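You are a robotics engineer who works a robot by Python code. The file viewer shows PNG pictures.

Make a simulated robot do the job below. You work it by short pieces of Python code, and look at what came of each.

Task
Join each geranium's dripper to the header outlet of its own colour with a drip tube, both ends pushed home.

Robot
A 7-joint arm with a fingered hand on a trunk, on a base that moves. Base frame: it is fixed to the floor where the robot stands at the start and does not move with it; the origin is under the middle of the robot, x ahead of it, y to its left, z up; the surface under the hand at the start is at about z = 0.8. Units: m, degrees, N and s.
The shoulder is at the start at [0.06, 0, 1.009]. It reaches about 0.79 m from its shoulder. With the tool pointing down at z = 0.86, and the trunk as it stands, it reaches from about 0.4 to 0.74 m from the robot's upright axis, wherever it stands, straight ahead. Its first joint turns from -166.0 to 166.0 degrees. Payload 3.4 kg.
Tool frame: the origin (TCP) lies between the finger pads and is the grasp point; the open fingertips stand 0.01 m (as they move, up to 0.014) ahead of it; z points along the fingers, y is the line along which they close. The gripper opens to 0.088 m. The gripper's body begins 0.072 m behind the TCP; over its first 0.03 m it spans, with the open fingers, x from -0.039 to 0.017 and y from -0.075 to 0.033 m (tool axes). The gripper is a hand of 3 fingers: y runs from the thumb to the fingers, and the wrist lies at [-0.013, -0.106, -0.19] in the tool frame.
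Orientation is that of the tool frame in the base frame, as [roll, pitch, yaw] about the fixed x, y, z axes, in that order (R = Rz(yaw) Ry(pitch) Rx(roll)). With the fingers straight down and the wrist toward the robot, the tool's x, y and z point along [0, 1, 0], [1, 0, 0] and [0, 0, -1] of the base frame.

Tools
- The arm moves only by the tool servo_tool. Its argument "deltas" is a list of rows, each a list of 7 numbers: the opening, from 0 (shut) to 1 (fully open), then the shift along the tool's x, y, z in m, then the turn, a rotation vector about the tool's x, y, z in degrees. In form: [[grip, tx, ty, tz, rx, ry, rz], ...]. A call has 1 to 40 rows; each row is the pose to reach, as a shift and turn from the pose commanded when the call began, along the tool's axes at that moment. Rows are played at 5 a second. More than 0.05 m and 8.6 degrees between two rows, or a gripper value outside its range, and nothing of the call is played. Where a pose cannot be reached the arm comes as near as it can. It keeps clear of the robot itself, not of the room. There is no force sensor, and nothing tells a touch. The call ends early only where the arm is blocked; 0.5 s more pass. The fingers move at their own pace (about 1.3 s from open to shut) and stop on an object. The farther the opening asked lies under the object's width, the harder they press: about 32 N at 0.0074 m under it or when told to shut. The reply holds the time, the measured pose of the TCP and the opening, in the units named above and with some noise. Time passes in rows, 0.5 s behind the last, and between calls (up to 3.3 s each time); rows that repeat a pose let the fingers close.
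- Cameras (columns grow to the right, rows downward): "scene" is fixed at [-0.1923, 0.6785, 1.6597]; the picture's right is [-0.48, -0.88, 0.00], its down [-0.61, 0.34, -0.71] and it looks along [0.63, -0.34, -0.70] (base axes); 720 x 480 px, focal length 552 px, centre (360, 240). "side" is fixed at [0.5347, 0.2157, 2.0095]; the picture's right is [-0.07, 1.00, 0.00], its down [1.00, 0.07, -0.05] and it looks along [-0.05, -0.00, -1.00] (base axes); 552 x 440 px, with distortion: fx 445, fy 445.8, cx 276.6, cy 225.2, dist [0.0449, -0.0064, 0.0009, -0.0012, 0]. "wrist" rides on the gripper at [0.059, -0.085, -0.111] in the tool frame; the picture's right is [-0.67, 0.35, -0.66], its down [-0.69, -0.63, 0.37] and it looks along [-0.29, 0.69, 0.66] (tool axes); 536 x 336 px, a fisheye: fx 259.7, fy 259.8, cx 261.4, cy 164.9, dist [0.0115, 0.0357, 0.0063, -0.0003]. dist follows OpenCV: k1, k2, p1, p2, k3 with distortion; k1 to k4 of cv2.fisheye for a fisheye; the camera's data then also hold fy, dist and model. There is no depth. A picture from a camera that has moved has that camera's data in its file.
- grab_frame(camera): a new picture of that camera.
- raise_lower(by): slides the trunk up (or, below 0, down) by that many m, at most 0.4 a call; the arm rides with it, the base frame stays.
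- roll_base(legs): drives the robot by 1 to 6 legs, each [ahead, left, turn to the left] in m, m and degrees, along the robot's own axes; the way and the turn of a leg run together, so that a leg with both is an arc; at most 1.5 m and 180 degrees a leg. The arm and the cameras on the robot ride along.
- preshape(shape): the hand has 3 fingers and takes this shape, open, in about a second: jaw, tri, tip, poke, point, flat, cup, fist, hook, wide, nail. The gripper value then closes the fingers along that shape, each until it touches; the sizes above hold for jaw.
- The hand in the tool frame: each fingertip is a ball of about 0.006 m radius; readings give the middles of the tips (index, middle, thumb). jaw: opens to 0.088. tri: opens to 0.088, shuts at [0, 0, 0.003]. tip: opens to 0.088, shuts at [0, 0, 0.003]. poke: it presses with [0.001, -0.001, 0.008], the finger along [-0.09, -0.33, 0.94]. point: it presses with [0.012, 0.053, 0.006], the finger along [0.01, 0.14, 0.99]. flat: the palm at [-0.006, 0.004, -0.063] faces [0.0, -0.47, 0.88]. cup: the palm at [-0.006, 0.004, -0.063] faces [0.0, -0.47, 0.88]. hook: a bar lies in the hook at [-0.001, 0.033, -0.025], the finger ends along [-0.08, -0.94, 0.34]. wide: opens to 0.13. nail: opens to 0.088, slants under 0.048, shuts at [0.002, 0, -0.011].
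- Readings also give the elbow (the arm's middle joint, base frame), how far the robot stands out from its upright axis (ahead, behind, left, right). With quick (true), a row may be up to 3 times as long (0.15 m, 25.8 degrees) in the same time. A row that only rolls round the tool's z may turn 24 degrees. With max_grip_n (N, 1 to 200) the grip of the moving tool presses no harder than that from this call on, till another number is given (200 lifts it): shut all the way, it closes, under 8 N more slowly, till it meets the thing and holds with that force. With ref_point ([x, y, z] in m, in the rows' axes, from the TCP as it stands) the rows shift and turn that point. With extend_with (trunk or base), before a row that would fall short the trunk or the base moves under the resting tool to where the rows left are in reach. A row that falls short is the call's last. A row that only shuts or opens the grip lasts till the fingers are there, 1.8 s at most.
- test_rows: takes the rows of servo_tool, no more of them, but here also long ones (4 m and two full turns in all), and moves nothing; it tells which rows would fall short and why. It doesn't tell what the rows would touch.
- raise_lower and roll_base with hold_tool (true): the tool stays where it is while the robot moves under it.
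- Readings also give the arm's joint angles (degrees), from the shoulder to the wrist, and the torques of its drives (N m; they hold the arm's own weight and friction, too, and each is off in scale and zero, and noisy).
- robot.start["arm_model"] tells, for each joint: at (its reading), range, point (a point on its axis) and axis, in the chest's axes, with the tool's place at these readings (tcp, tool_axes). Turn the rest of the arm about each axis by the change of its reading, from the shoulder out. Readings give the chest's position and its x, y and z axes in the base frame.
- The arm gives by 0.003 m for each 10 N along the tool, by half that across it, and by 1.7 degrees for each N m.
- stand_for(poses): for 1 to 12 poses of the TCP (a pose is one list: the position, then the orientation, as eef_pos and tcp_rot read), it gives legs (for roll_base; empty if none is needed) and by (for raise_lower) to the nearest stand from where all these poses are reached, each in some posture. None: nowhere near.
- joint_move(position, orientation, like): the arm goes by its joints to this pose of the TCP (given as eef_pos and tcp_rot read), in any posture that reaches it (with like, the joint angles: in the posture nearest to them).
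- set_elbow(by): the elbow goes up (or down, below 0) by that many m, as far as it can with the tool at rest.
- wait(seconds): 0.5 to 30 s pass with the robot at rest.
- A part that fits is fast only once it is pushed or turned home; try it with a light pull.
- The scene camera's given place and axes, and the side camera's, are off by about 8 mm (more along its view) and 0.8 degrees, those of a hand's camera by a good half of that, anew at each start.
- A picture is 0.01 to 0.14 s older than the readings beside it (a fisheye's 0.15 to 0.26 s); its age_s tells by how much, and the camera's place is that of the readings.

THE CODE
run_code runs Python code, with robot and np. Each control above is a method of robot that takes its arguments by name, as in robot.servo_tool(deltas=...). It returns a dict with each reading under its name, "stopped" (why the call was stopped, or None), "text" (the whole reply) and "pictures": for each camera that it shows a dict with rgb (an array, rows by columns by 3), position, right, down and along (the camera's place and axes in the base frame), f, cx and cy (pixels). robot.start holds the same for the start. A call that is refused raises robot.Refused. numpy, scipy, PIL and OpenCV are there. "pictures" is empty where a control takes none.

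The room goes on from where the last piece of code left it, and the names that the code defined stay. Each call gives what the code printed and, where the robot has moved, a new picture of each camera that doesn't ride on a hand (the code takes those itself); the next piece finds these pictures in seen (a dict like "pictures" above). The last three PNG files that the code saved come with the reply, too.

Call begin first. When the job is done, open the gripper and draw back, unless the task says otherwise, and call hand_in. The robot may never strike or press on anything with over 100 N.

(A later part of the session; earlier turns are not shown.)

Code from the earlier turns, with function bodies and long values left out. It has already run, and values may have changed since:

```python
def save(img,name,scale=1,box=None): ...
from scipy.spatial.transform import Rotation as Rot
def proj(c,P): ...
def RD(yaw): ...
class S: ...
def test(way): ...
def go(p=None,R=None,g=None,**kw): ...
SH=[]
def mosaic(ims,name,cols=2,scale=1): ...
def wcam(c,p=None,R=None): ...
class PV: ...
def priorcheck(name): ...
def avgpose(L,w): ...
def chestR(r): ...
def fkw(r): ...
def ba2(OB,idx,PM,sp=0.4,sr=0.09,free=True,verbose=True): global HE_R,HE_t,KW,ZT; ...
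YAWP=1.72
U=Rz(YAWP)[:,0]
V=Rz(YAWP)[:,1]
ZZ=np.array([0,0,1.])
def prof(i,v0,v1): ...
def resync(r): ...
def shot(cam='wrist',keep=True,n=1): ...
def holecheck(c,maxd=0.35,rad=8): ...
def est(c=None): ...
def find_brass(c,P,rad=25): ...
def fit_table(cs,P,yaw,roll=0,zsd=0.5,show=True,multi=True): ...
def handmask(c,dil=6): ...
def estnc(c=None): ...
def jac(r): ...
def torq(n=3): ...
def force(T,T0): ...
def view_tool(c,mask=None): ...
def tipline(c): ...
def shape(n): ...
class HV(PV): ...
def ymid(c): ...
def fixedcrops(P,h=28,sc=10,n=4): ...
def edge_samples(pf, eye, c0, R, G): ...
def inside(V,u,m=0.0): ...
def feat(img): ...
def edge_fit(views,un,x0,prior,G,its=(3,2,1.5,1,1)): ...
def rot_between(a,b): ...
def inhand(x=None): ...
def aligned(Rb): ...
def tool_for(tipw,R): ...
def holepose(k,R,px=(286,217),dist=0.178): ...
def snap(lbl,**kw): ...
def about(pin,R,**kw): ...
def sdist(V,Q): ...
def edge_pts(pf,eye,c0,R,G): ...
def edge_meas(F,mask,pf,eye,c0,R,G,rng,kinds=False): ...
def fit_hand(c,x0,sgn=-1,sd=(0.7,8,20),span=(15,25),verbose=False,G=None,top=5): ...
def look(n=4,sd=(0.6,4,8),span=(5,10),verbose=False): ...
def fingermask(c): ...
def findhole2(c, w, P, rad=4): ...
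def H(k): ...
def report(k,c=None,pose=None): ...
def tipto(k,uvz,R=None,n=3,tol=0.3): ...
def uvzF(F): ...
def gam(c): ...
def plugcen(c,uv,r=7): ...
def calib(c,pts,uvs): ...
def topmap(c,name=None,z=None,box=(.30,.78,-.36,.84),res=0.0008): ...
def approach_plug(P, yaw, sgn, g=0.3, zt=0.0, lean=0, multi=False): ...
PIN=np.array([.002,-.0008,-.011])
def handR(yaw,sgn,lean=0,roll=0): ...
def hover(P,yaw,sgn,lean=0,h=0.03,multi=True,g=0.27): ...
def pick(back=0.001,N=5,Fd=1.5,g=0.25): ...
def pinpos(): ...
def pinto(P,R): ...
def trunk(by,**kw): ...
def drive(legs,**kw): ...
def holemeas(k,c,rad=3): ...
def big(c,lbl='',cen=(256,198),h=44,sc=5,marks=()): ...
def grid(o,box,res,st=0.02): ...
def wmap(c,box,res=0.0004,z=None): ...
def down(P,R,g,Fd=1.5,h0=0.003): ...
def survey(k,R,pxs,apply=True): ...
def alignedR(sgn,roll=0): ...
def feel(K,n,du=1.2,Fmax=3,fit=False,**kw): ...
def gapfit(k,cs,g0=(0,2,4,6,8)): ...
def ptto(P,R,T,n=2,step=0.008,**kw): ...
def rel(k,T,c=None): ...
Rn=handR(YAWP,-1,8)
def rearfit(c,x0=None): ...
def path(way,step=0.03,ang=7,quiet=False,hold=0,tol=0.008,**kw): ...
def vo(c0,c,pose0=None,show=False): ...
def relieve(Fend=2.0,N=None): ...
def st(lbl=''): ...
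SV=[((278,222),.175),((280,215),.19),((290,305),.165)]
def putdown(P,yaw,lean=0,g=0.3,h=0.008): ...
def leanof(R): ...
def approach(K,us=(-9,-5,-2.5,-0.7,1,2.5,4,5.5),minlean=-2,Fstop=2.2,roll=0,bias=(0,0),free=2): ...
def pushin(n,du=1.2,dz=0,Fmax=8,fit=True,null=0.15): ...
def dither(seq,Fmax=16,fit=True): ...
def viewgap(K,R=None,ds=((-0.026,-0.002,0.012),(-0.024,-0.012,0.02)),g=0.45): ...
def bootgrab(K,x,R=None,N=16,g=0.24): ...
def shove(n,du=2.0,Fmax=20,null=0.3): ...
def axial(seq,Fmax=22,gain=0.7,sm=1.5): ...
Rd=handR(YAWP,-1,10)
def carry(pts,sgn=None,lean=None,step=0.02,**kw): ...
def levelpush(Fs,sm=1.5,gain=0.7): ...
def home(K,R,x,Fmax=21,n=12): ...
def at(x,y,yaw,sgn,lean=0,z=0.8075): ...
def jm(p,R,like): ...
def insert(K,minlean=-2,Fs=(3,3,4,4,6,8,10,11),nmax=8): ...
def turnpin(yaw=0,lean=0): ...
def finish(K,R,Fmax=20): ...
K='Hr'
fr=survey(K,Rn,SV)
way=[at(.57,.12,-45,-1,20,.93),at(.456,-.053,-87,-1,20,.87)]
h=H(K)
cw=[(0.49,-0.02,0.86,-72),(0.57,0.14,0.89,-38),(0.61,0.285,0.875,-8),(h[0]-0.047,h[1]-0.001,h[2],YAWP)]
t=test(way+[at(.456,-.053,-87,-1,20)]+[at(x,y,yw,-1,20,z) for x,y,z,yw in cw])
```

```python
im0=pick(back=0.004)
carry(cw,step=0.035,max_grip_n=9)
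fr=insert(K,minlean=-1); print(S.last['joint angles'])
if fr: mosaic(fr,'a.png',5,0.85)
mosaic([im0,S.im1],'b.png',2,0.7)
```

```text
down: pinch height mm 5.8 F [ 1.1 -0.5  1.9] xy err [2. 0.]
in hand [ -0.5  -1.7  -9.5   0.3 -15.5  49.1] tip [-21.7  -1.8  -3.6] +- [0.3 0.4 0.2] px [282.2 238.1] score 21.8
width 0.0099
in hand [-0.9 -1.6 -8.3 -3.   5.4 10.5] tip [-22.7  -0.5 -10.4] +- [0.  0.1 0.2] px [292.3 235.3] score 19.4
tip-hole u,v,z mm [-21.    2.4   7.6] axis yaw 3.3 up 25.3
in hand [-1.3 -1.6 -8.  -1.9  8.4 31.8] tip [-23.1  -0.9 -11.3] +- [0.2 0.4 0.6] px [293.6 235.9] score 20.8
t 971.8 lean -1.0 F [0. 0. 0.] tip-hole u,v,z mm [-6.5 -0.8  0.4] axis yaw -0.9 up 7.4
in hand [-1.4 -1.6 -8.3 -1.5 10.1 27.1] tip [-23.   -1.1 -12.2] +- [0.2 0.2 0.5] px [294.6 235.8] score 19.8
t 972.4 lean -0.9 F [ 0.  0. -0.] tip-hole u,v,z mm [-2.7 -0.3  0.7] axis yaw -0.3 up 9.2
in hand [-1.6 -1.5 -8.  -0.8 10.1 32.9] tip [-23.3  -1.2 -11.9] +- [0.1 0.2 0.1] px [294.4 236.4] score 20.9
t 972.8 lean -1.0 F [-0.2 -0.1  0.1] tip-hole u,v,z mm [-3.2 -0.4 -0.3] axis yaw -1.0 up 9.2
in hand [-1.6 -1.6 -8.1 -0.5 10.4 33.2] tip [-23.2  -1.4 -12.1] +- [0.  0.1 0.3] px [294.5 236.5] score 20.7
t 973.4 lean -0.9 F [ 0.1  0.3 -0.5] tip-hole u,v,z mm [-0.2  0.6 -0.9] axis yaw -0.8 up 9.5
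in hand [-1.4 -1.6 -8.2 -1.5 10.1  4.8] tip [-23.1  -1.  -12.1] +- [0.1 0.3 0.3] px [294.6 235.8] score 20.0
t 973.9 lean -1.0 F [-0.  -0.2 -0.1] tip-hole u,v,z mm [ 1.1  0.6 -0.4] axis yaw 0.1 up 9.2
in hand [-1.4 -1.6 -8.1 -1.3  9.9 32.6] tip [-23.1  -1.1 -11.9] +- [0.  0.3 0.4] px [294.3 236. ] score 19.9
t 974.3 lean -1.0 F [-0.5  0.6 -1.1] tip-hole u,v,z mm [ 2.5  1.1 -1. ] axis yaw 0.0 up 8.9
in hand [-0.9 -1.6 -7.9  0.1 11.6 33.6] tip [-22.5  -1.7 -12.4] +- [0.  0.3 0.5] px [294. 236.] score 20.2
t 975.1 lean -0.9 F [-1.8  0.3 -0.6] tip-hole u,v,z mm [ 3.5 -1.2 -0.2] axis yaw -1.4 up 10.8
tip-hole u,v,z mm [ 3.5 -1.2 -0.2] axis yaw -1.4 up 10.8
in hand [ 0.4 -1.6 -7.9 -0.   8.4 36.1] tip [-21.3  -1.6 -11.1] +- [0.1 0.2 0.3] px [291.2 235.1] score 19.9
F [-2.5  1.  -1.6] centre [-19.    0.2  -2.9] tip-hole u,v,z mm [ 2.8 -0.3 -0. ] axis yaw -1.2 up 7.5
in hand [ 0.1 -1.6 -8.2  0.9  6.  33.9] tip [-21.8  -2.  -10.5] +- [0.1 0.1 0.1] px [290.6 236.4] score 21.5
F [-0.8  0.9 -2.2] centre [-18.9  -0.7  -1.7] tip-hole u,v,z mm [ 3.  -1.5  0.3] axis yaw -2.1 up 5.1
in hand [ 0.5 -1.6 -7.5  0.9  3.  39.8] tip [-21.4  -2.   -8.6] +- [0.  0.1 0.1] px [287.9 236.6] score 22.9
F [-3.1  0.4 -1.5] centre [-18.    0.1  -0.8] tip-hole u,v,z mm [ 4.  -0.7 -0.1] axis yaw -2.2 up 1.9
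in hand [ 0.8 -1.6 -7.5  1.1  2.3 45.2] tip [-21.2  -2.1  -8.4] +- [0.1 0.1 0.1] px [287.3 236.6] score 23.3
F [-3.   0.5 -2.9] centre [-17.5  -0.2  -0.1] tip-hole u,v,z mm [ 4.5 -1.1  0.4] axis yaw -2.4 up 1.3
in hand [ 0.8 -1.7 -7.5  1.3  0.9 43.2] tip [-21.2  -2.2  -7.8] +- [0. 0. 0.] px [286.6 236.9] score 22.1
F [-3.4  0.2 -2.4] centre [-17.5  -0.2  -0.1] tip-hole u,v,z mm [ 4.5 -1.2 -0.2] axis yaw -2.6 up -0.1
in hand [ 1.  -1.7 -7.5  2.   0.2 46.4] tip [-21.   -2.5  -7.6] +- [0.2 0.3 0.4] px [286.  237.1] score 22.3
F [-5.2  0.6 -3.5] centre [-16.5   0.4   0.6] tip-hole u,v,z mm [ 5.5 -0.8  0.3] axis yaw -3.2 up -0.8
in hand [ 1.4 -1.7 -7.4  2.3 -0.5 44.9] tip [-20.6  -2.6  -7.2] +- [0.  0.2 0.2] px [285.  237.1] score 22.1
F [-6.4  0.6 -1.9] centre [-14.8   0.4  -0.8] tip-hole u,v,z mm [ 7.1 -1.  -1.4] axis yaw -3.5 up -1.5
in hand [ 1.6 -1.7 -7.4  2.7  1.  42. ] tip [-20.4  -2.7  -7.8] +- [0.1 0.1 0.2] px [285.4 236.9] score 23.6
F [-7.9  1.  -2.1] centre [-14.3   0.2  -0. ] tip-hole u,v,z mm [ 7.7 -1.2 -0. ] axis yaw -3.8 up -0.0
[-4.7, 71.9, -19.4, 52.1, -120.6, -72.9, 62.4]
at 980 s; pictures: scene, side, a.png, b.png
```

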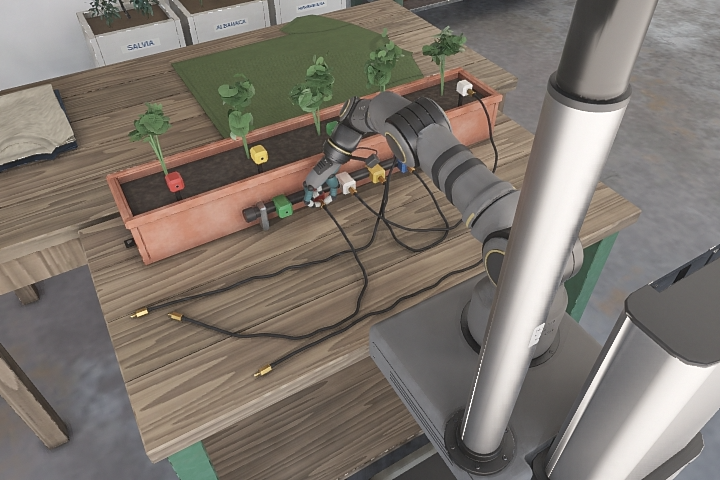

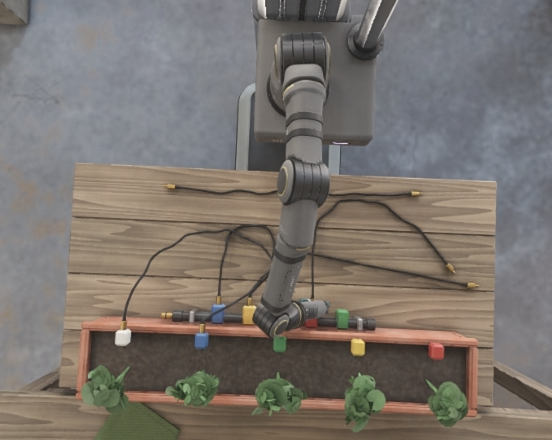

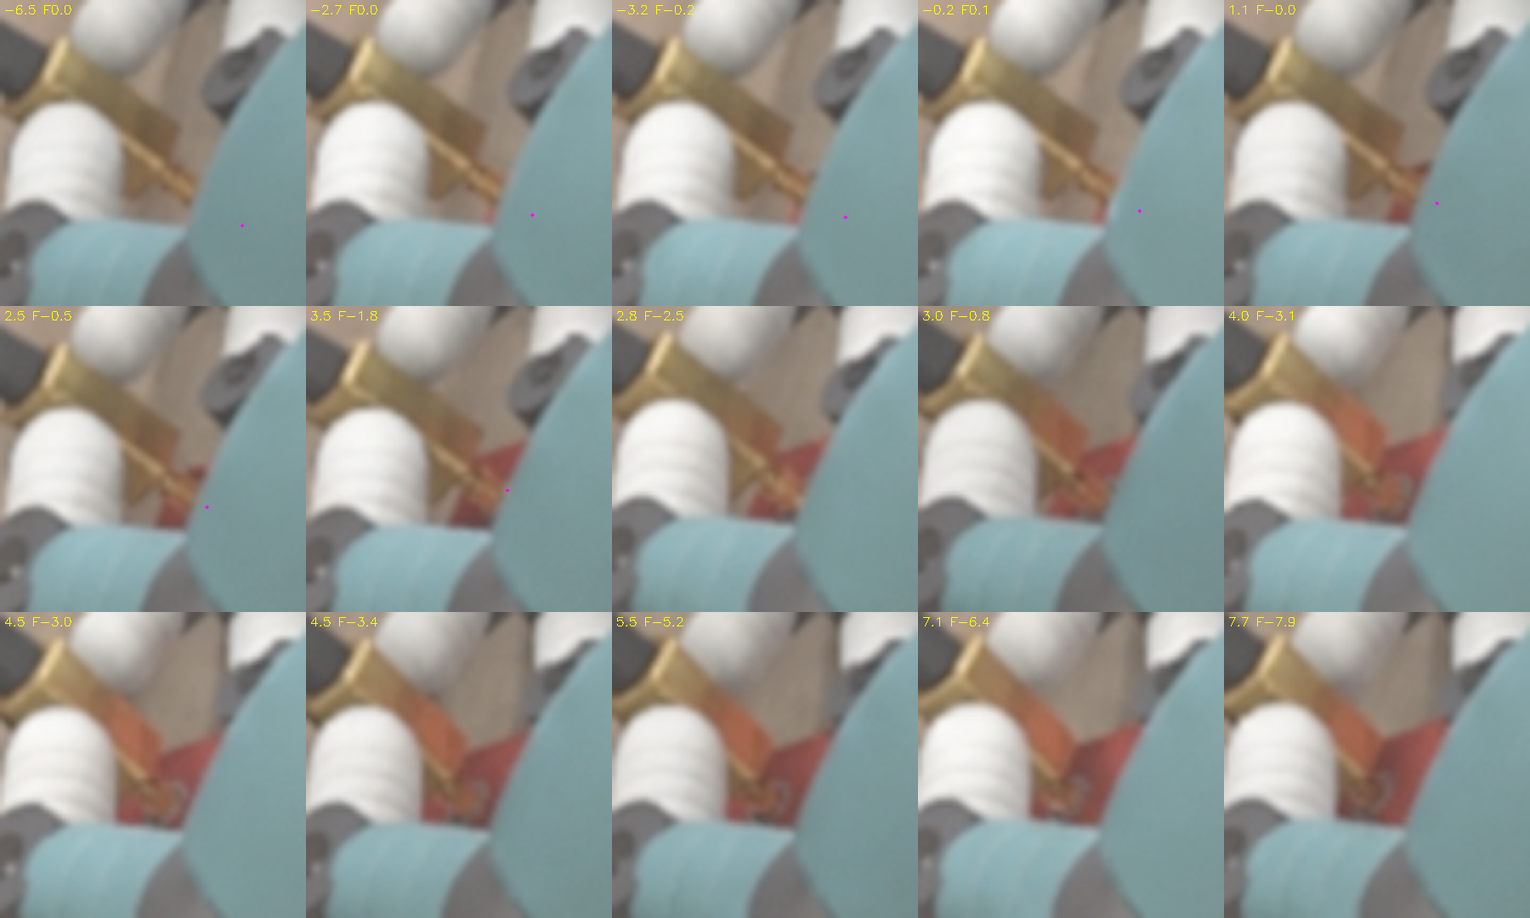

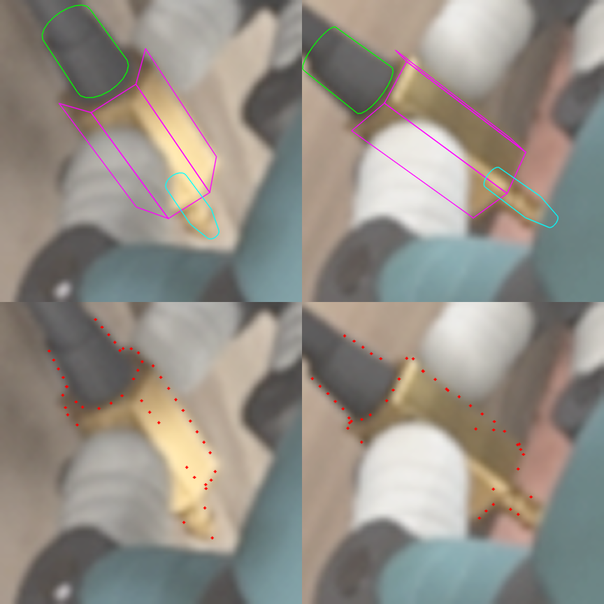

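```python
ov,fr=finish(K,Rn); mosaic(ov,'b.png',4,0.9)
go(S.p-0.04*U+0.07*ZZ,quiet=True); go([0.57,0.12,1.02],RD(60),quiet=True)
o=topmap(shot('side',n=4),'a.png')
```

```text
relieve [-4.9  0.  -1.4] [-15.2   0.4   3.5]
  relieve [-2.2 -0.8 -0.8] [-15.1   0.4   3.3]
  relieve [ 0.9 -1.4 -2.2] [-16.9   0.4   3.7]
Hr gap mm 5.5 +- 0.4 [ 0.1  0.  -0.8 -4.5 57.9] score 49.9
boot width 0.0017 F [-0.9 -0.2  0.5] PC [-32.1   0.7  -3. ]
F [-1.3 -0.4  0.2] PC [-31.5  -1.1  -0.9] w 0.0018
F [-1.2 -0.9  0.4] PC [-31.1  -0.8  -0.9] w 0.0017
F [-7.3 -0.8 -0.3] PC [-29.9   0.2  -0.1] w 0.0011
F [-8.  -0.  -1.2] PC [-29.7   0.4  -0.3] w 0.0011
F [-12.3   0.1  -0.2] PC [-28.3   0.2   0.3] w 0.0011
F [-13.2   0.5  -0.7] PC [-27.1   0.9   0.7] w 0.0011
F [-15.8   1.1  -1.1] PC [-26.4   1.1  -0. ] w 0.0011
F [-11.9   1.8  -1. ] PC [-23.6  -0.1   0.3] w 0.0011
F [-11.9   1.9  -1.1] PC [-23.5  -0.3   0.3] w 0.0011
F [-16.6   1.8  -0.1] PC [-23.3  -0.2  -0. ] w 0.0011
F [-19.6   1.8  -0.1] PC [-23.3  -0.   -0.3] w 0.0011
F [-24.7   0.7   1.1] PC [-22.9   0.6  -0.4] w 0.0013
  relieve [-9.2  1.4 -2. ] [-22.4   0.4   1. ]
  relieve [-3.2  1.6 -1.6] [-22.8   0.1   0.5]
  relieve [0.5 1.  0.1] [-23.1  -0.4   0.4]
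Hr gap mm -0.3 +- 0.4 [-0.1 -0.1  1.5 -1.2 -3.4] score 47.2
at 1009 s; pictures: scene, side, b.png, a.png
```

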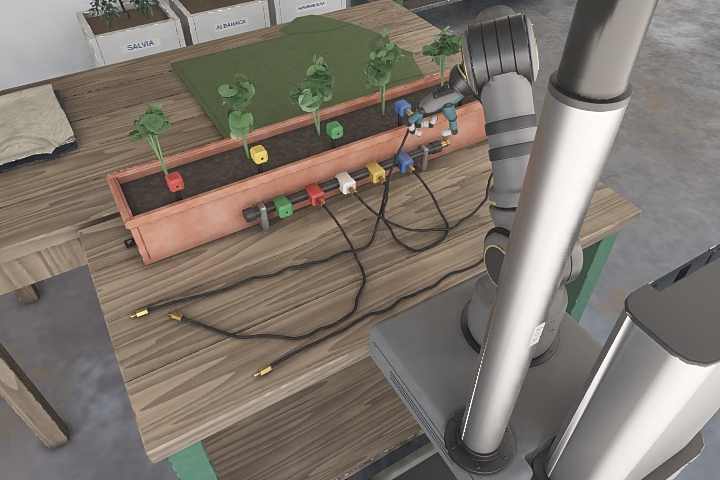

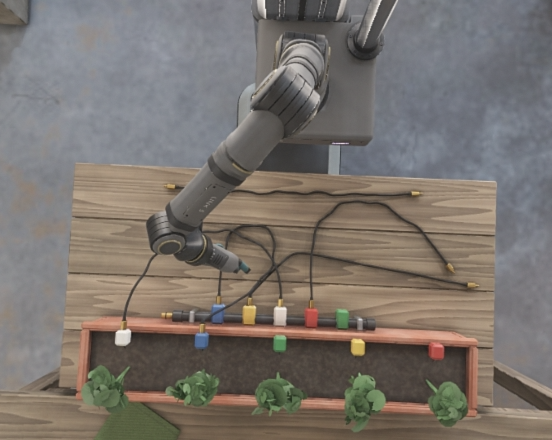

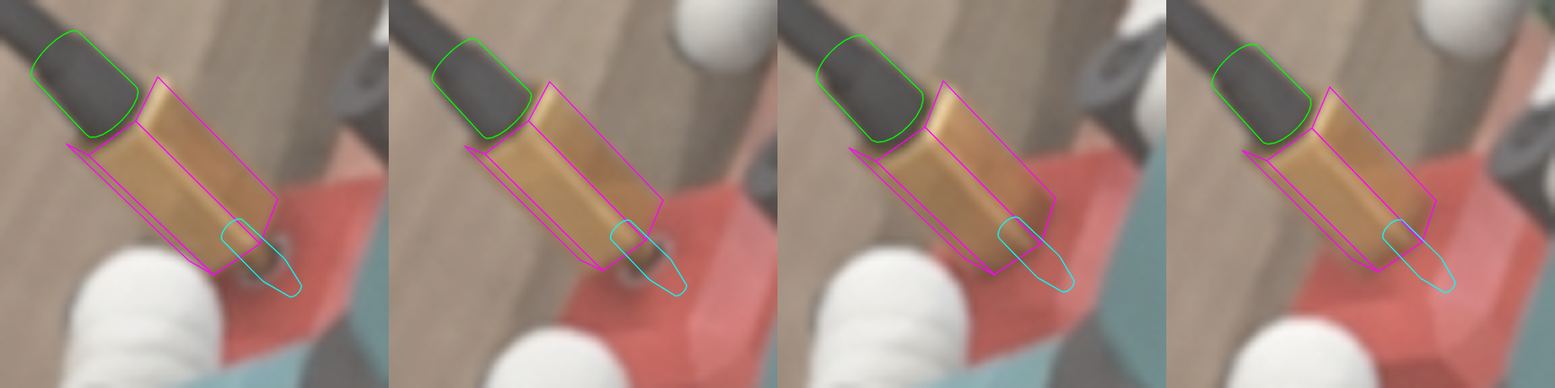

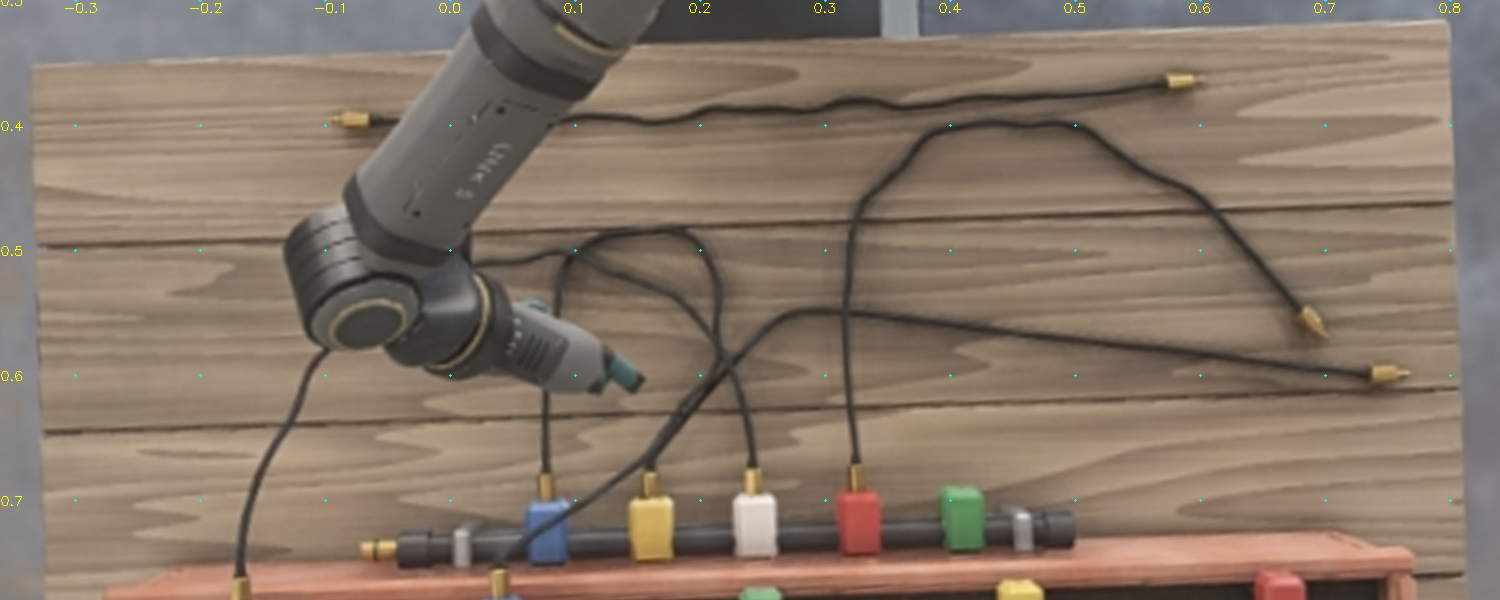

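```python
r=drive([[0,0.06,0]])
K='Hg'
go([0.60,0.40,0.96],Rn,0.4,quiet=True)
go(holepose(K,Rn,*SV[0])+[-0.02,0,0.03],Rn,0.4,quiet=True)
fr=survey(K,Rn,SV); cD=SH[-2]
go(S.p-0.04*U+0.07*ZZ,quiet=True)
way=[at(.50,.52,45,-1,20,.93),at(.365,.585,92,-1,20,.87)]
h=H(K); cw=[(0.42,0.57,0.86,72),(0.53,0.50,0.87,38),(0.60,0.42,0.86,10),(h[0]-0.047,h[1]+0.0,h[2],YAWP)]
t=test(way+[at(.365,.585,92,-1,20)]+[at(x,y,yw,-1,20,z) for x,y,z,yw in cw]); print(t[:400])
if t.startswith('every'):
    path(way,quiet=False)
    im,c=hover((0.365,0.585),92,-1,20); fr.append(im)
mosaic(fr,'a.png',4)
```

```text
base [0.0935, 0.2997, 1.9] chest [0.0937 0.3017 1.117 ] [-0.03 -0.01  1.75] shelf gap 0.022 tcp [0.5669 0.1785 1.0203] [179.77  -0.05 149.61]
Hg off u,v,z [ 0.7 -1.3 -0.5] in plane [-1.9  0.2] con 0.69 tcp [0.6614 0.3855 0.8572] [  -8.   60.  -19.   73. -115.  -63.   46.]
Hg off u,v,z [ 0.8 -1.  -0.2] in plane [-1.9  0.7] con 0.68 tcp [0.6558 0.3726 0.8645] [  -7.   58.  -20.   75. -116.  -64.   45.]
Hg off u,v,z [ 0.4 -1.1  0. ] in plane [-1.2  0.3] con 0.71 tcp [0.634  0.432  0.8467] [ -13.   56.  -17.   82. -112.  -56.   44.]
OFF [ 0.8 -1.  -0.4]
every row is in reach
fingertips at the last pose, as now bent (base frame): [[0.639, 0.426, 0.851], [0.637, 0.4, 0.882], [0.64, 0.379, 0.853]]
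t 1022.4 p [0.3658 0.5924 0.862 ] rpy [-179.8, 20.0, -87.7] err mm [1.8 1.8 1.7] ang 0.3 w 0.0347 q [-37, 42, -2, 105, -140, -64, -1] ch [0.0933, 0.3036, 1.1162] stop None
plug [0.3659 0.584  0.8066] yaw 99.3 pitch 1.3 roll -0.4 cost 0.0321
plug [0.366  0.5846 0.8066] yaw 100.1 pitch 1.5 roll 0.5 cost 0.0361
at 1024 s; pictures: scene, side, a.png
```

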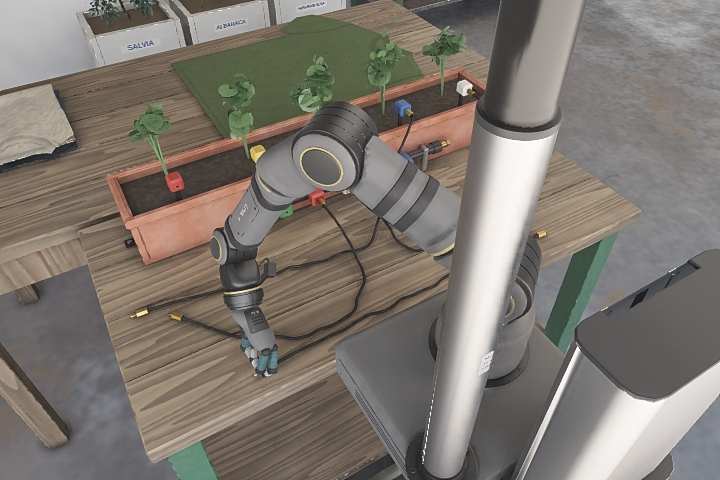

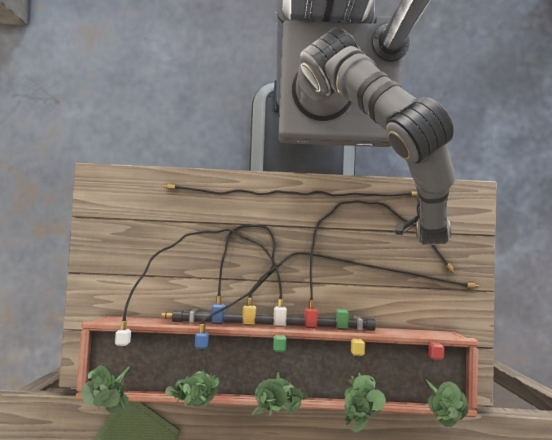

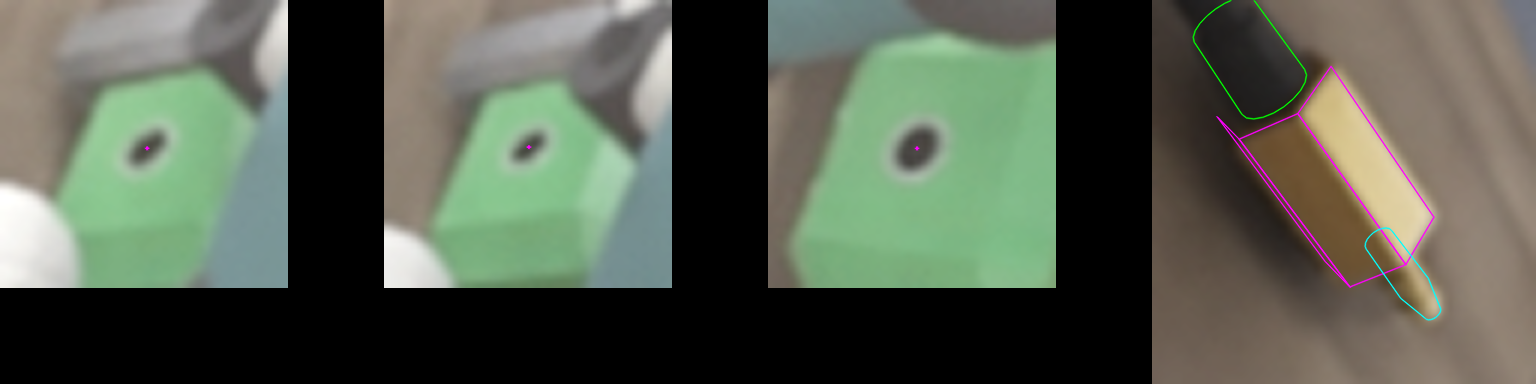

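```python
im0=pick(back=0.004)
carry(cw,step=0.035,max_grip_n=9)
fr=insert(K,minlean=-1); print(S.last['joint angles'])
if fr: mosaic(fr,'a.png',5,0.85)
mosaic([im0,S.im1],'b.png',2,0.7)
```

```text
down: pinch height mm 6.0 F [-0.3  0.1  2.5] xy err [0.7 0.9]
in hand [ -1.5  -1.9  -8.8   1.5 -17.1 -10.5] tip [-22.5  -2.5  -2.3] +- [0.3 0.8 0.4] px [281.2 240.2] score 16.9
width 0.0086
in hand [-1.7 -1.6 -8.1 -1.5  1.8 45. ] tip [-23.7  -1.   -8.8] +- [0.1 0.1 0.1] px [291.  237.4] score 23.2
tip-hole u,v,z mm [-21.5   2.5   4.9] axis yaw 1.7 up 21.8
in hand [-2.1 -1.6 -8.7 -0.2  8.5 60.7] tip [-23.9  -1.5 -11.9] +- [0.  0.1 0.1] px [295.  237.3] score 24.0
t 1041.7 lean -0.9 F [0. 0. 0.] tip-hole u,v,z mm [-7.8  2.1  2.2] axis yaw -1.2 up 7.6
in hand [-2.  -1.6 -8.5 -0.4  8.5 32.7] tip [-23.8  -1.5 -11.8] +- [0.1 0.  0.1] px [294.7 237.2] score 23.2
t 1042.3 lean -1.0 F [ 0.  0. -0.] tip-hole u,v,z mm [-4.5  0.  -0.4] axis yaw 0.1 up 7.5
in hand [-2.1 -1.4 -8.3 -0.3  8.4 25.4] tip [-23.9  -1.3 -11.5] +- [0.1 0.2 0.2] px [294.6 237.1] score 23.9
t 1043.0 lean -0.9 F [-0.2 -0.2  0.3] tip-hole u,v,z mm [-1.2  0.1  0.2] axis yaw 0.0 up 7.5
in hand [-2.  -1.4 -8.4 -0.9  8.4 19.9] tip [-23.7  -1.  -11.6] +- [0.1 0.2 0.4] px [294.7 236.6] score 22.2
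t 1043.3 lean -0.9 F [-0.4 -0.3  0.3] tip-hole u,v,z mm [-1.3  0.3  0.3] axis yaw 0.5 up 7.6
in hand [-1.9 -1.5 -8.5 -1.3  7.4 27.3] tip [-23.7  -1.  -11.3] +- [0.1 0.1 0.2] px [294.3 236.6] score 20.7
t 1044.0 lean -0.9 F [-0.4 -0.  -0.3] tip-hole u,v,z mm [ 1.  -0.6  0.4] axis yaw 1.0 up 6.6
in hand [-1.7 -1.5 -8.5 -1.8  6.3 62.6] tip [-23.6  -0.8 -11. ] +- [0.1 0.  0.1] px [293.7 236.4] score 21.8
t 1044.6 lean -0.8 F [-0.7  0.2  0. ] tip-hole u,v,z mm [ 3.1  0.9 -0.9] axis yaw 1.5 up 5.5
in hand [-1.2 -1.6 -9.3 -4.3  8.  13.1] tip [-22.9   0.  -12.4] +- [0. 0. 0.] px [295.3 234. ] score 21.5
t 1045.1 lean -0.9 F [-2.   1.1 -0.7] tip-hole u,v,z mm [2.8 0.9 0.8] axis yaw 4.1 up 7.2
tip-hole u,v,z mm [2.8 0.9 0.8] axis yaw 4.1 up 7.2
in hand [-1.1 -1.6 -8.1 -2.3  6.5 35.3] tip [-23.   -0.7 -10.6] +- [0.1 0.1 0.2] px [292.7 235.8] score 22.8
F [-2.2  0.3 -0.6] centre [-17.8  -0.2  -1.1] tip-hole u,v,z mm [4.1 0.5 1. ] axis yaw 2.0 up 5.6
in hand [ 0.7 -1.5 -7.9 -3.8  6.1 23.8] tip [-21.1  -0.1 -10.2] +- [0.1 0.1 0.2] px [290.5 233.2] score 20.5
F [-3.3  1.  -0.6] centre [-19.9   0.1  -0.5] tip-hole u,v,z mm [2.  1.5 1.5] axis yaw 3.5 up 5.2
in hand [-0.5 -1.5 -8.  -2.5  2.8 32.9] tip [-22.5  -0.6  -9.1] +- [0.1 0.1 0.3] px [290.4 235.6] score 22.7
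F [-2.2  0.9 -1. ] centre [-18.7  -0.5   0.7] tip-hole u,v,z mm [3.3 0.3 1.4] axis yaw 2.3 up 1.8
in hand [-0.7 -1.6 -7.8 -1.7  3.4 38.9] tip [-22.7  -0.9  -9.1] +- [0.1 0.1 0.1] px [290.5 236.2] score 23.0
F [-3.1  1.5 -0.9] centre [-17.7  -0.3  -0.3] tip-hole u,v,z mm [4.2 0.2 0.7] axis yaw 1.5 up 2.5
in hand [-0.9 -1.5 -7.9 -1.   4.2 38.3] tip [-22.9  -1.2  -9.5] +- [0.  0.2 0.4] px [291.  236.7] score 24.2
F [-3.7  0.7 -0.1] centre [-17.5  -0.3  -0.7] tip-hole u,v,z mm [ 4.5 -0.   0.5] axis yaw 0.7 up 3.2
in hand [-0.7 -1.5 -7.8 -1.2  3.8 37.6] tip [-22.6  -1.1  -9.3] +- [0.  0.1 0.1] px [290.5 236.3] score 24.2
F [-5.   0.3  0.3] centre [-17.2  -0.   -0.4] tip-hole u,v,z mm [4.8 0.4 0.8] axis yaw 1.0 up 2.9
in hand [-0.3 -1.5 -8.1 -1.   5.4 28.1] tip [-22.2  -1.1 -10.2] +- [0.  0.  0.1] px [291.1 235.7] score 24.7
F [-5.4  1.7 -1.4] centre [-16.    0.3  -0.2] tip-hole u,v,z mm [5.9 0.6 1.5] axis yaw 0.9 up 4.5
in hand [-0.  -1.6 -8.1 -0.7  5.2 36.2] tip [-21.9  -1.3 -10.1] +- [0.  0.1 0.2] px [290.7 235.7] score 23.7
F [-5.1  2.2 -1.4] centre [-14.8  -0.5  -0.2] tip-hole u,v,z mm [ 7.1 -0.3  1.5] axis yaw 0.5 up 4.3
[-7.5, 71.9, -20.9, 53.3, -118.5, -72.3, 61.9]
at 1051 s; pictures: scene, side, a.png, b.png
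```

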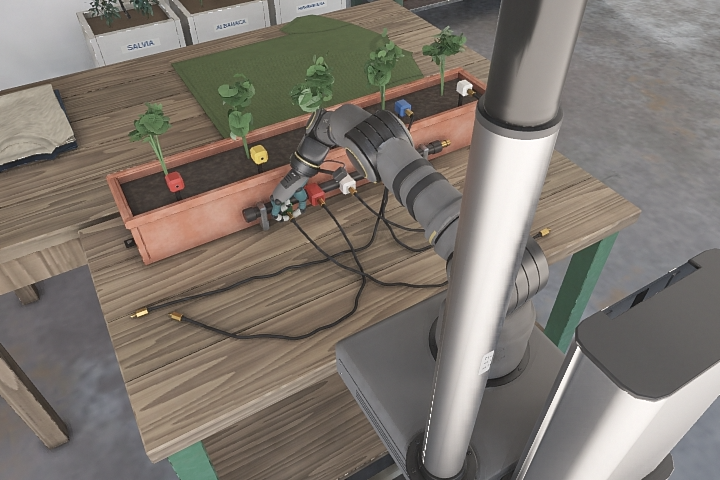

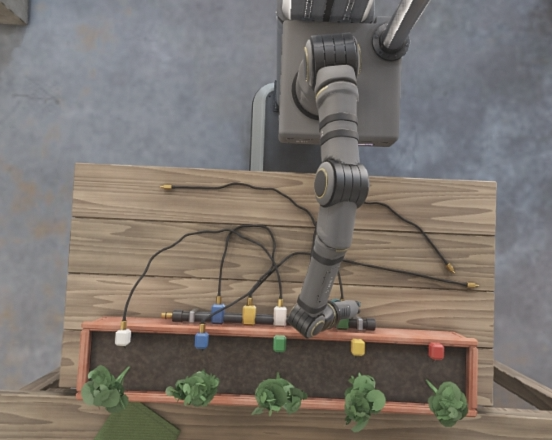

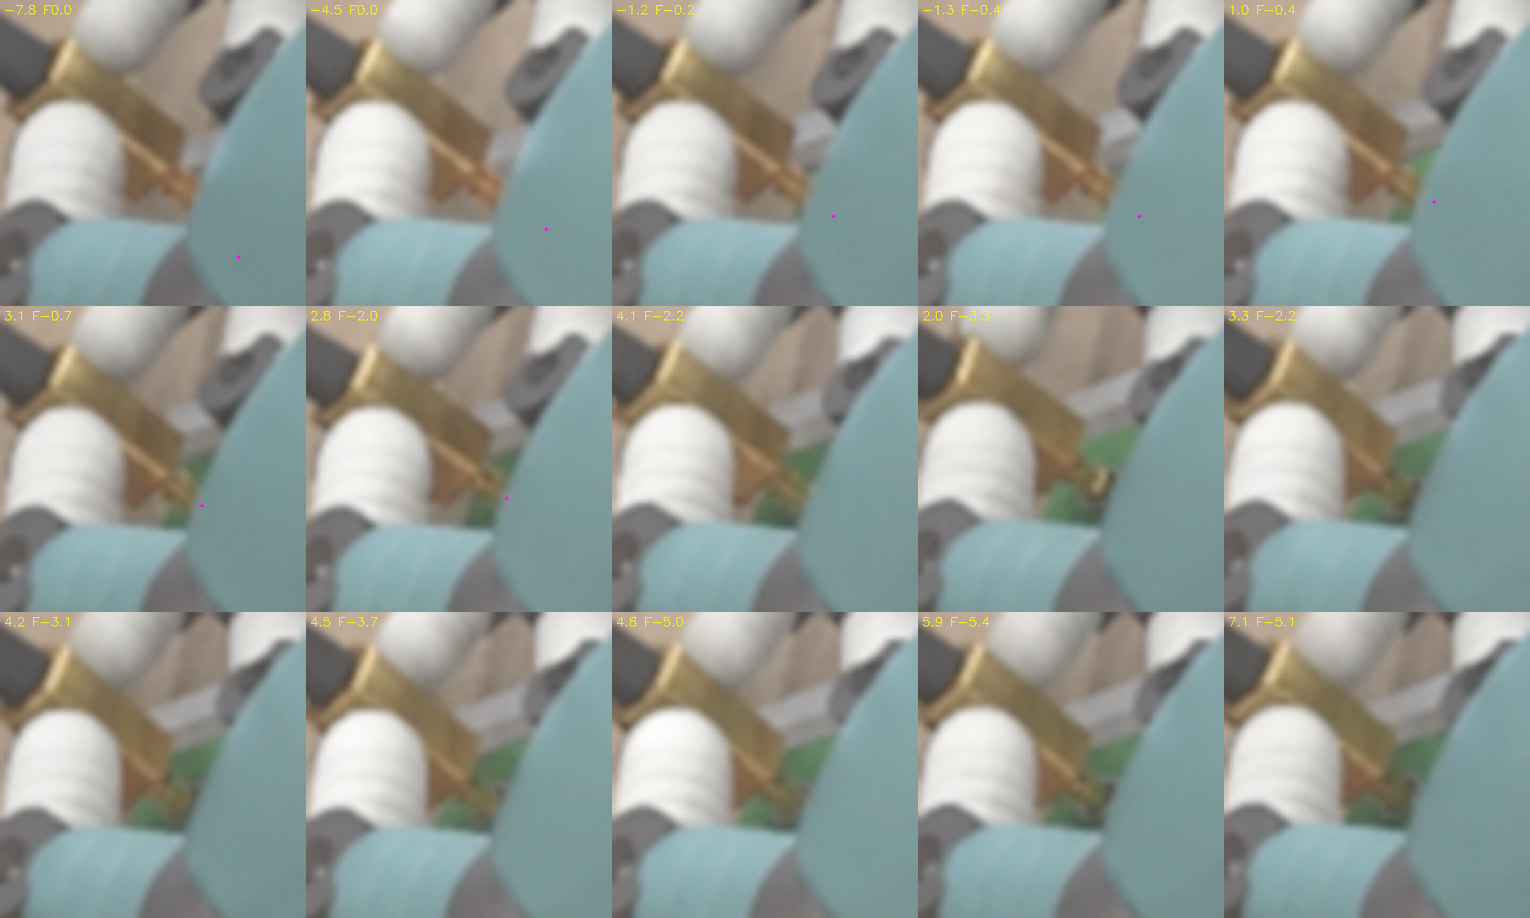

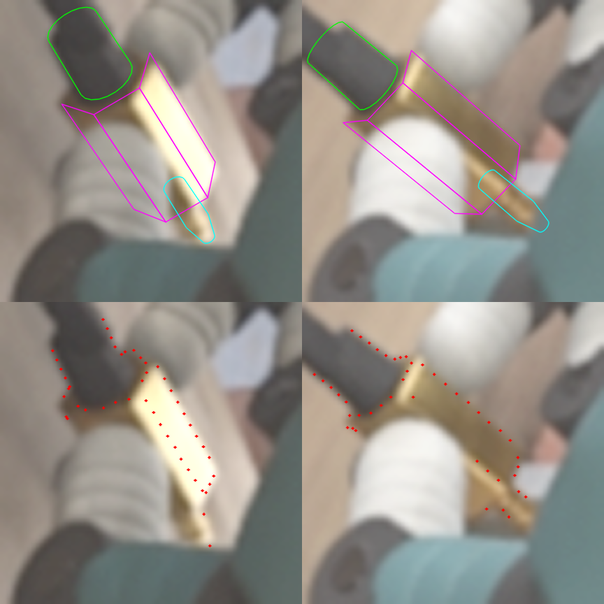

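```python
go(S.p+0.0008*ZZ,quiet=True,tol=0.025); turnpin(0,3); fr0=levelpush([10,11,12])
ov,fr=finish(K,Rn); mosaic(ov,'b.png',4,0.9); mosaic(fr0+fr,'a.png',6,0.7)
```

```text
in hand [ 0.8 -1.6 -7.7 -2.   1.7 42. ] tip [-21.2  -0.8  -8.4] +- [0.1 0.1 0.2] px [288.  234.9] score 23.6
F [-6.9 -0.2 -1. ] centre [-14.1  -0.8  -0. ] tip-hole u,v,z mm [ 7.9 -0.1  1.3] axis yaw 1.8 up 3.5
in hand [ 1.4 -1.6 -7.9 -2.3  1.8 66.1] tip [-20.5  -0.7  -8.6] +- [0.2 0.3 0.2] px [287.5 234. ] score 23.0
F [-8.9 -0.2 -1.5] centre [-14.    0.1   0.4] tip-hole u,v,z mm [8.  0.9 1.8] axis yaw 2.2 up 3.5
in hand [ 1.8 -1.6 -7.5 -2.3 -0.3 59.4] tip [-20.2  -0.7  -7.4] +- [0.2 0.3 0.1] px [285.7 234.1] score 22.6
F [-10.2  -0.5  -1. ] centre [-13.1   0.1  -0.1] tip-hole u,v,z mm [8.8 0.9 0.5] axis yaw 2.2 up 1.5
  relieve [-2.9 -0.6 -1. ] [-14.5   0.7   2.6]
  relieve [-0.2 -0.  -1.7] [-16.1   0.7   2.5]
Hg gap mm 3.8 +- 0.4 [ 0.5  0.4  1.4 -2.7 -2.3] score 59.7
boot width 0.0042 F [-2.9  1.  -0. ] PC [-28.9  -0.3  -0.4]
F [-0.9 -0.3 -0.7] PC [-28.2  -0.5  -0.2] w 0.0014
F [-6.6 -0.7 -0.9] PC [-29.4   0.3  -0.8] w 0.0008
F [-8.2  0.1 -1.2] PC [-29.    0.1  -1. ] w 0.0008
F [-11.   -0.2  -1.3] PC [-28.2   0.3  -0.4] w 0.0007
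F [-14.1   1.6  -2.7] PC [-27.3   1.    0.1] w 0.0007
F [-17.1   3.   -3.3] PC [-26.5   0.2   0.4] w 0.0007
F [-14.3   2.7  -1.9] PC [-23.4   0.2   0.2] w 0.0007
F [-16.5   2.8  -1. ] PC [-23.5  -0.1  -0.2] w 0.0007
F [-19.4   2.9  -1.3] PC [-23.5   0.1  -0.8] w 0.0008
F [-21.9   3.4  -2.3] PC [-23.2   0.1  -0.5] w 0.0008
  relieve [-10.8   4.1  -2.9] [-23.3  -0.3   1. ]
  relieve [-2.4  2.7 -1. ] [-24.2   0.4   1.2]
  relieve [-2.2  1.8 -0.9] [-24.3   0.4   1.2]
  relieve [ 0.7  2.5 -1.2] [-25.1  -0.5   1. ]
Hg gap mm 1.0 +- 0.4 [ 0.9  0.7  2.3 -0.8 -2.5] score 50.7
at 1077 s; pictures: scene, side, b.png, a.png
```

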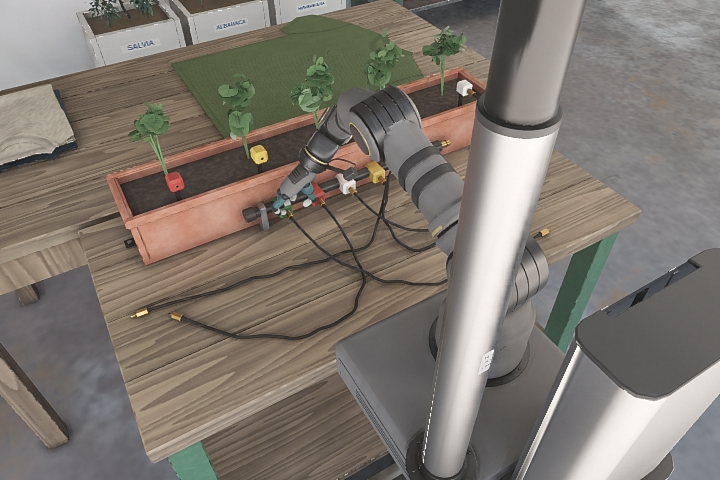

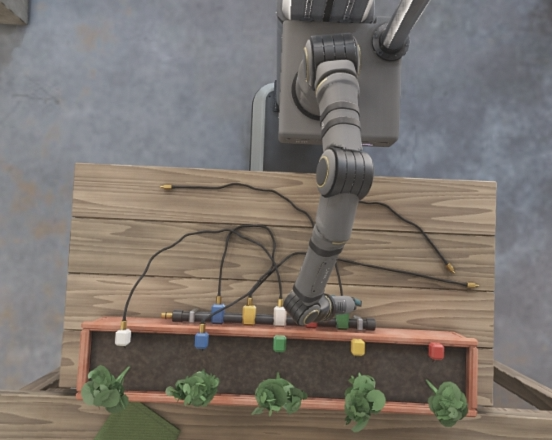

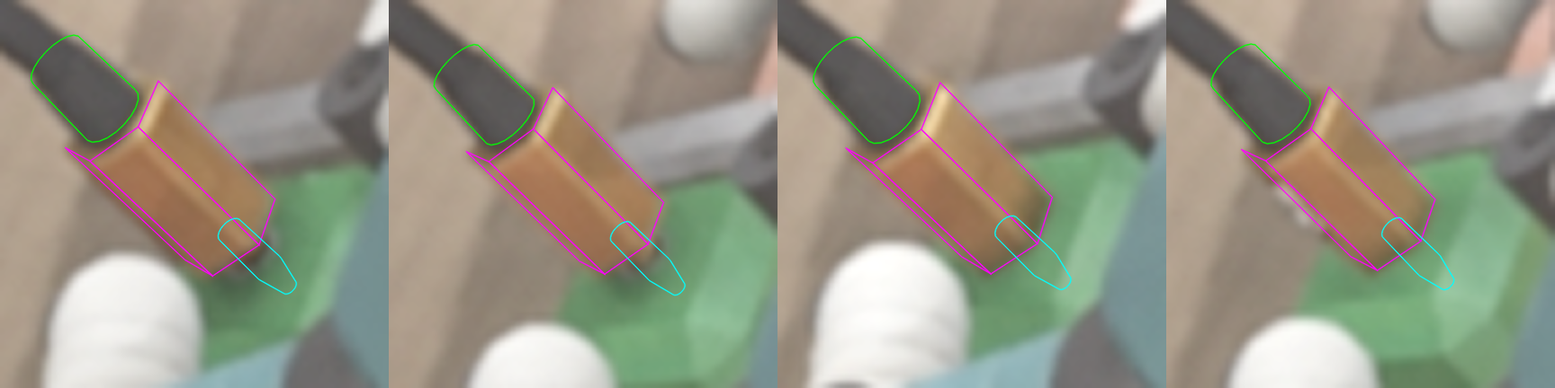

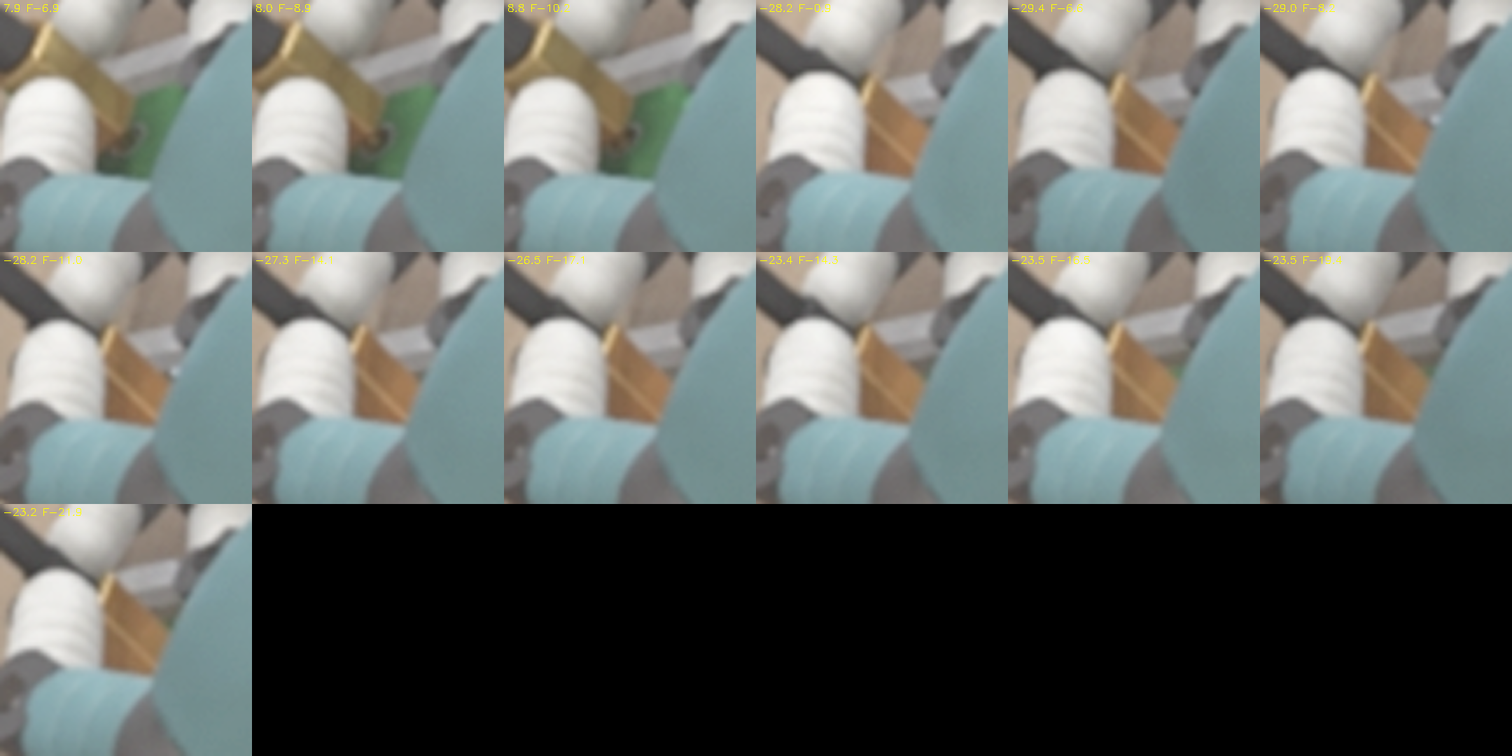

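```python
def approach(K,us=(-9,-5,-2.5,-0.5,1.2,2.7,4,5.5),minlean=-2,Fstop=2.2,roll=0,bias=(0,0),free=2):
    ims=[]; err=np.zeros(3); ff=0; zt=inhand()[2][2]; tl=S.last['t']
    for i,u in enumerate(us):
        if u<-4:
            R=alignedR(S.sgn,roll); l=leanof(R)
            if l<minlean: R=Rot.from_rotvec(-V*np.radians(minlean-l)).as_matrix()@R
        else: R=S.R
        tgt=H(K)+(u*U+bias[0]*V+(bias[1]-(ff if u<2 else 0))*ZZ)*1e-3
        pc=tool_for(tgt,R); r=go(pc+err,R,step=0.012,ang=6,hold=1 if u<-4 else 0,quiet=True)
        if i==free-1: S.T0=np.array(r['joint torques'])
        if i==free: S.T0=(S.T0+np.array(r['joint torques']))/2
        F=force(np.array(r['joint torques']),S.T0) if i>=free-1 else np.zeros(3)
        c,im=look(n=3,span=(5,10) if i<2 else (5,5),sd=(0.5,3,8)); p,Rm=estnc(c)
        rate=(zt-inhand()[2][2])*1e3/(r['t']-tl); zt=inhand()[2][2]; tl=r['t']; ff=0.5*ff+0.5*np.clip(rate*0.55,0,1.5)
        e=(pc+R@PIN)-(p+Rm@PIN)
        if u>-2: e=e-U*(e@U)
        err=err+0.6*e
        print(f't {r["t"]:.1f} lean {leanof(Rm):.1f} ff {ff:.1f} F',uvzF(F),end=' '); o=report(K,c)
        hp=proj(wcam(c,p,Rm),H(K)); ims.append(big(c,f'{o[0]:.1f} F{F@U:.1f}',cen=(280,224) if S.sgn<0 else (250,192),h=36,sc=5,marks=[(hp,(255,0,255))]))
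        if F@U<-Fstop and u>-2: break
    S.im=im
    return ims
go(S.p-0.04*U+0.07*ZZ,quiet=True); go([0.57,0.35,1.03],handR(YAWP,-1,12),quiet=True)
r=drive([[0.004,-0.115,0]])
K='Dg'
go(holepose(K,Rd,*SV[1])+[-0.03,0,0.01],Rd,0.4,quiet=True)
fr=survey(K,Rd,SV); cD=SH[-3]
go(S.p-0.08*U,quiet=True)
o=topmap(shot('side',n=4),'b.png')
way=[at(.56,.05,-45,-1,20,1.0),at(.42,-.10,-88,-1,20,.90),at(.395,-.095,-90,-1,20,.85)]
h=H(K); cw=[(0.47,-0.06,0.90,-72),(0.58,0.10,0.99,-30),(0.66,0.22,0.98,-3),(h[0]-0.05,h[1]-0.001,h[2]-0.004,YAWP)]
t=test(way+[at(.395,-.095,-90,-1,20)]+[at(x,y,yw,-1,20,z) for x,y,z,yw in cw]); print(t[:400])
mosaic(fr,'a.png',4)
```

```text
base [0.0987, 0.187, 2.0] chest [0.1012 0.188  1.1184] [-0.01 -0.01  1.75] shelf gap 0.0179 tcp [0.5751 0.2352 1.0313] [-179.71   12.07 -178.58]
Dg off u,v,z [-0.   0.5  0.5] in plane [0.6 0.4] con 0.76 tcp [0.7154 0.2267 0.9765] [  -2.   59.  -24.   51. -120.  -80.   60.]
Dg off u,v,z [-0.   0.5  0.5] in plane [0.6 0.5] con 0.74 tcp [0.7095 0.2138 0.9836] [  -1.   57.  -25.   54. -120.  -81.   59.]
Dg off u,v,z [0.5 0.6 1.1] in plane [0.4 1.5] con 0.76 tcp [0.6884 0.2732 0.9651] [ -10.   51.  -24.   68. -119.  -71.   56.]
OFF [-0.1  0.4  0.8]
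every row is in reach
fingertips at the last pose, as now bent (base frame): [[0.69, 0.267, 0.969], [0.688, 0.24, 0.999], [0.691, 0.219, 0.97]]
at 1088 s; pictures: scene, side, b.png, a.png
```

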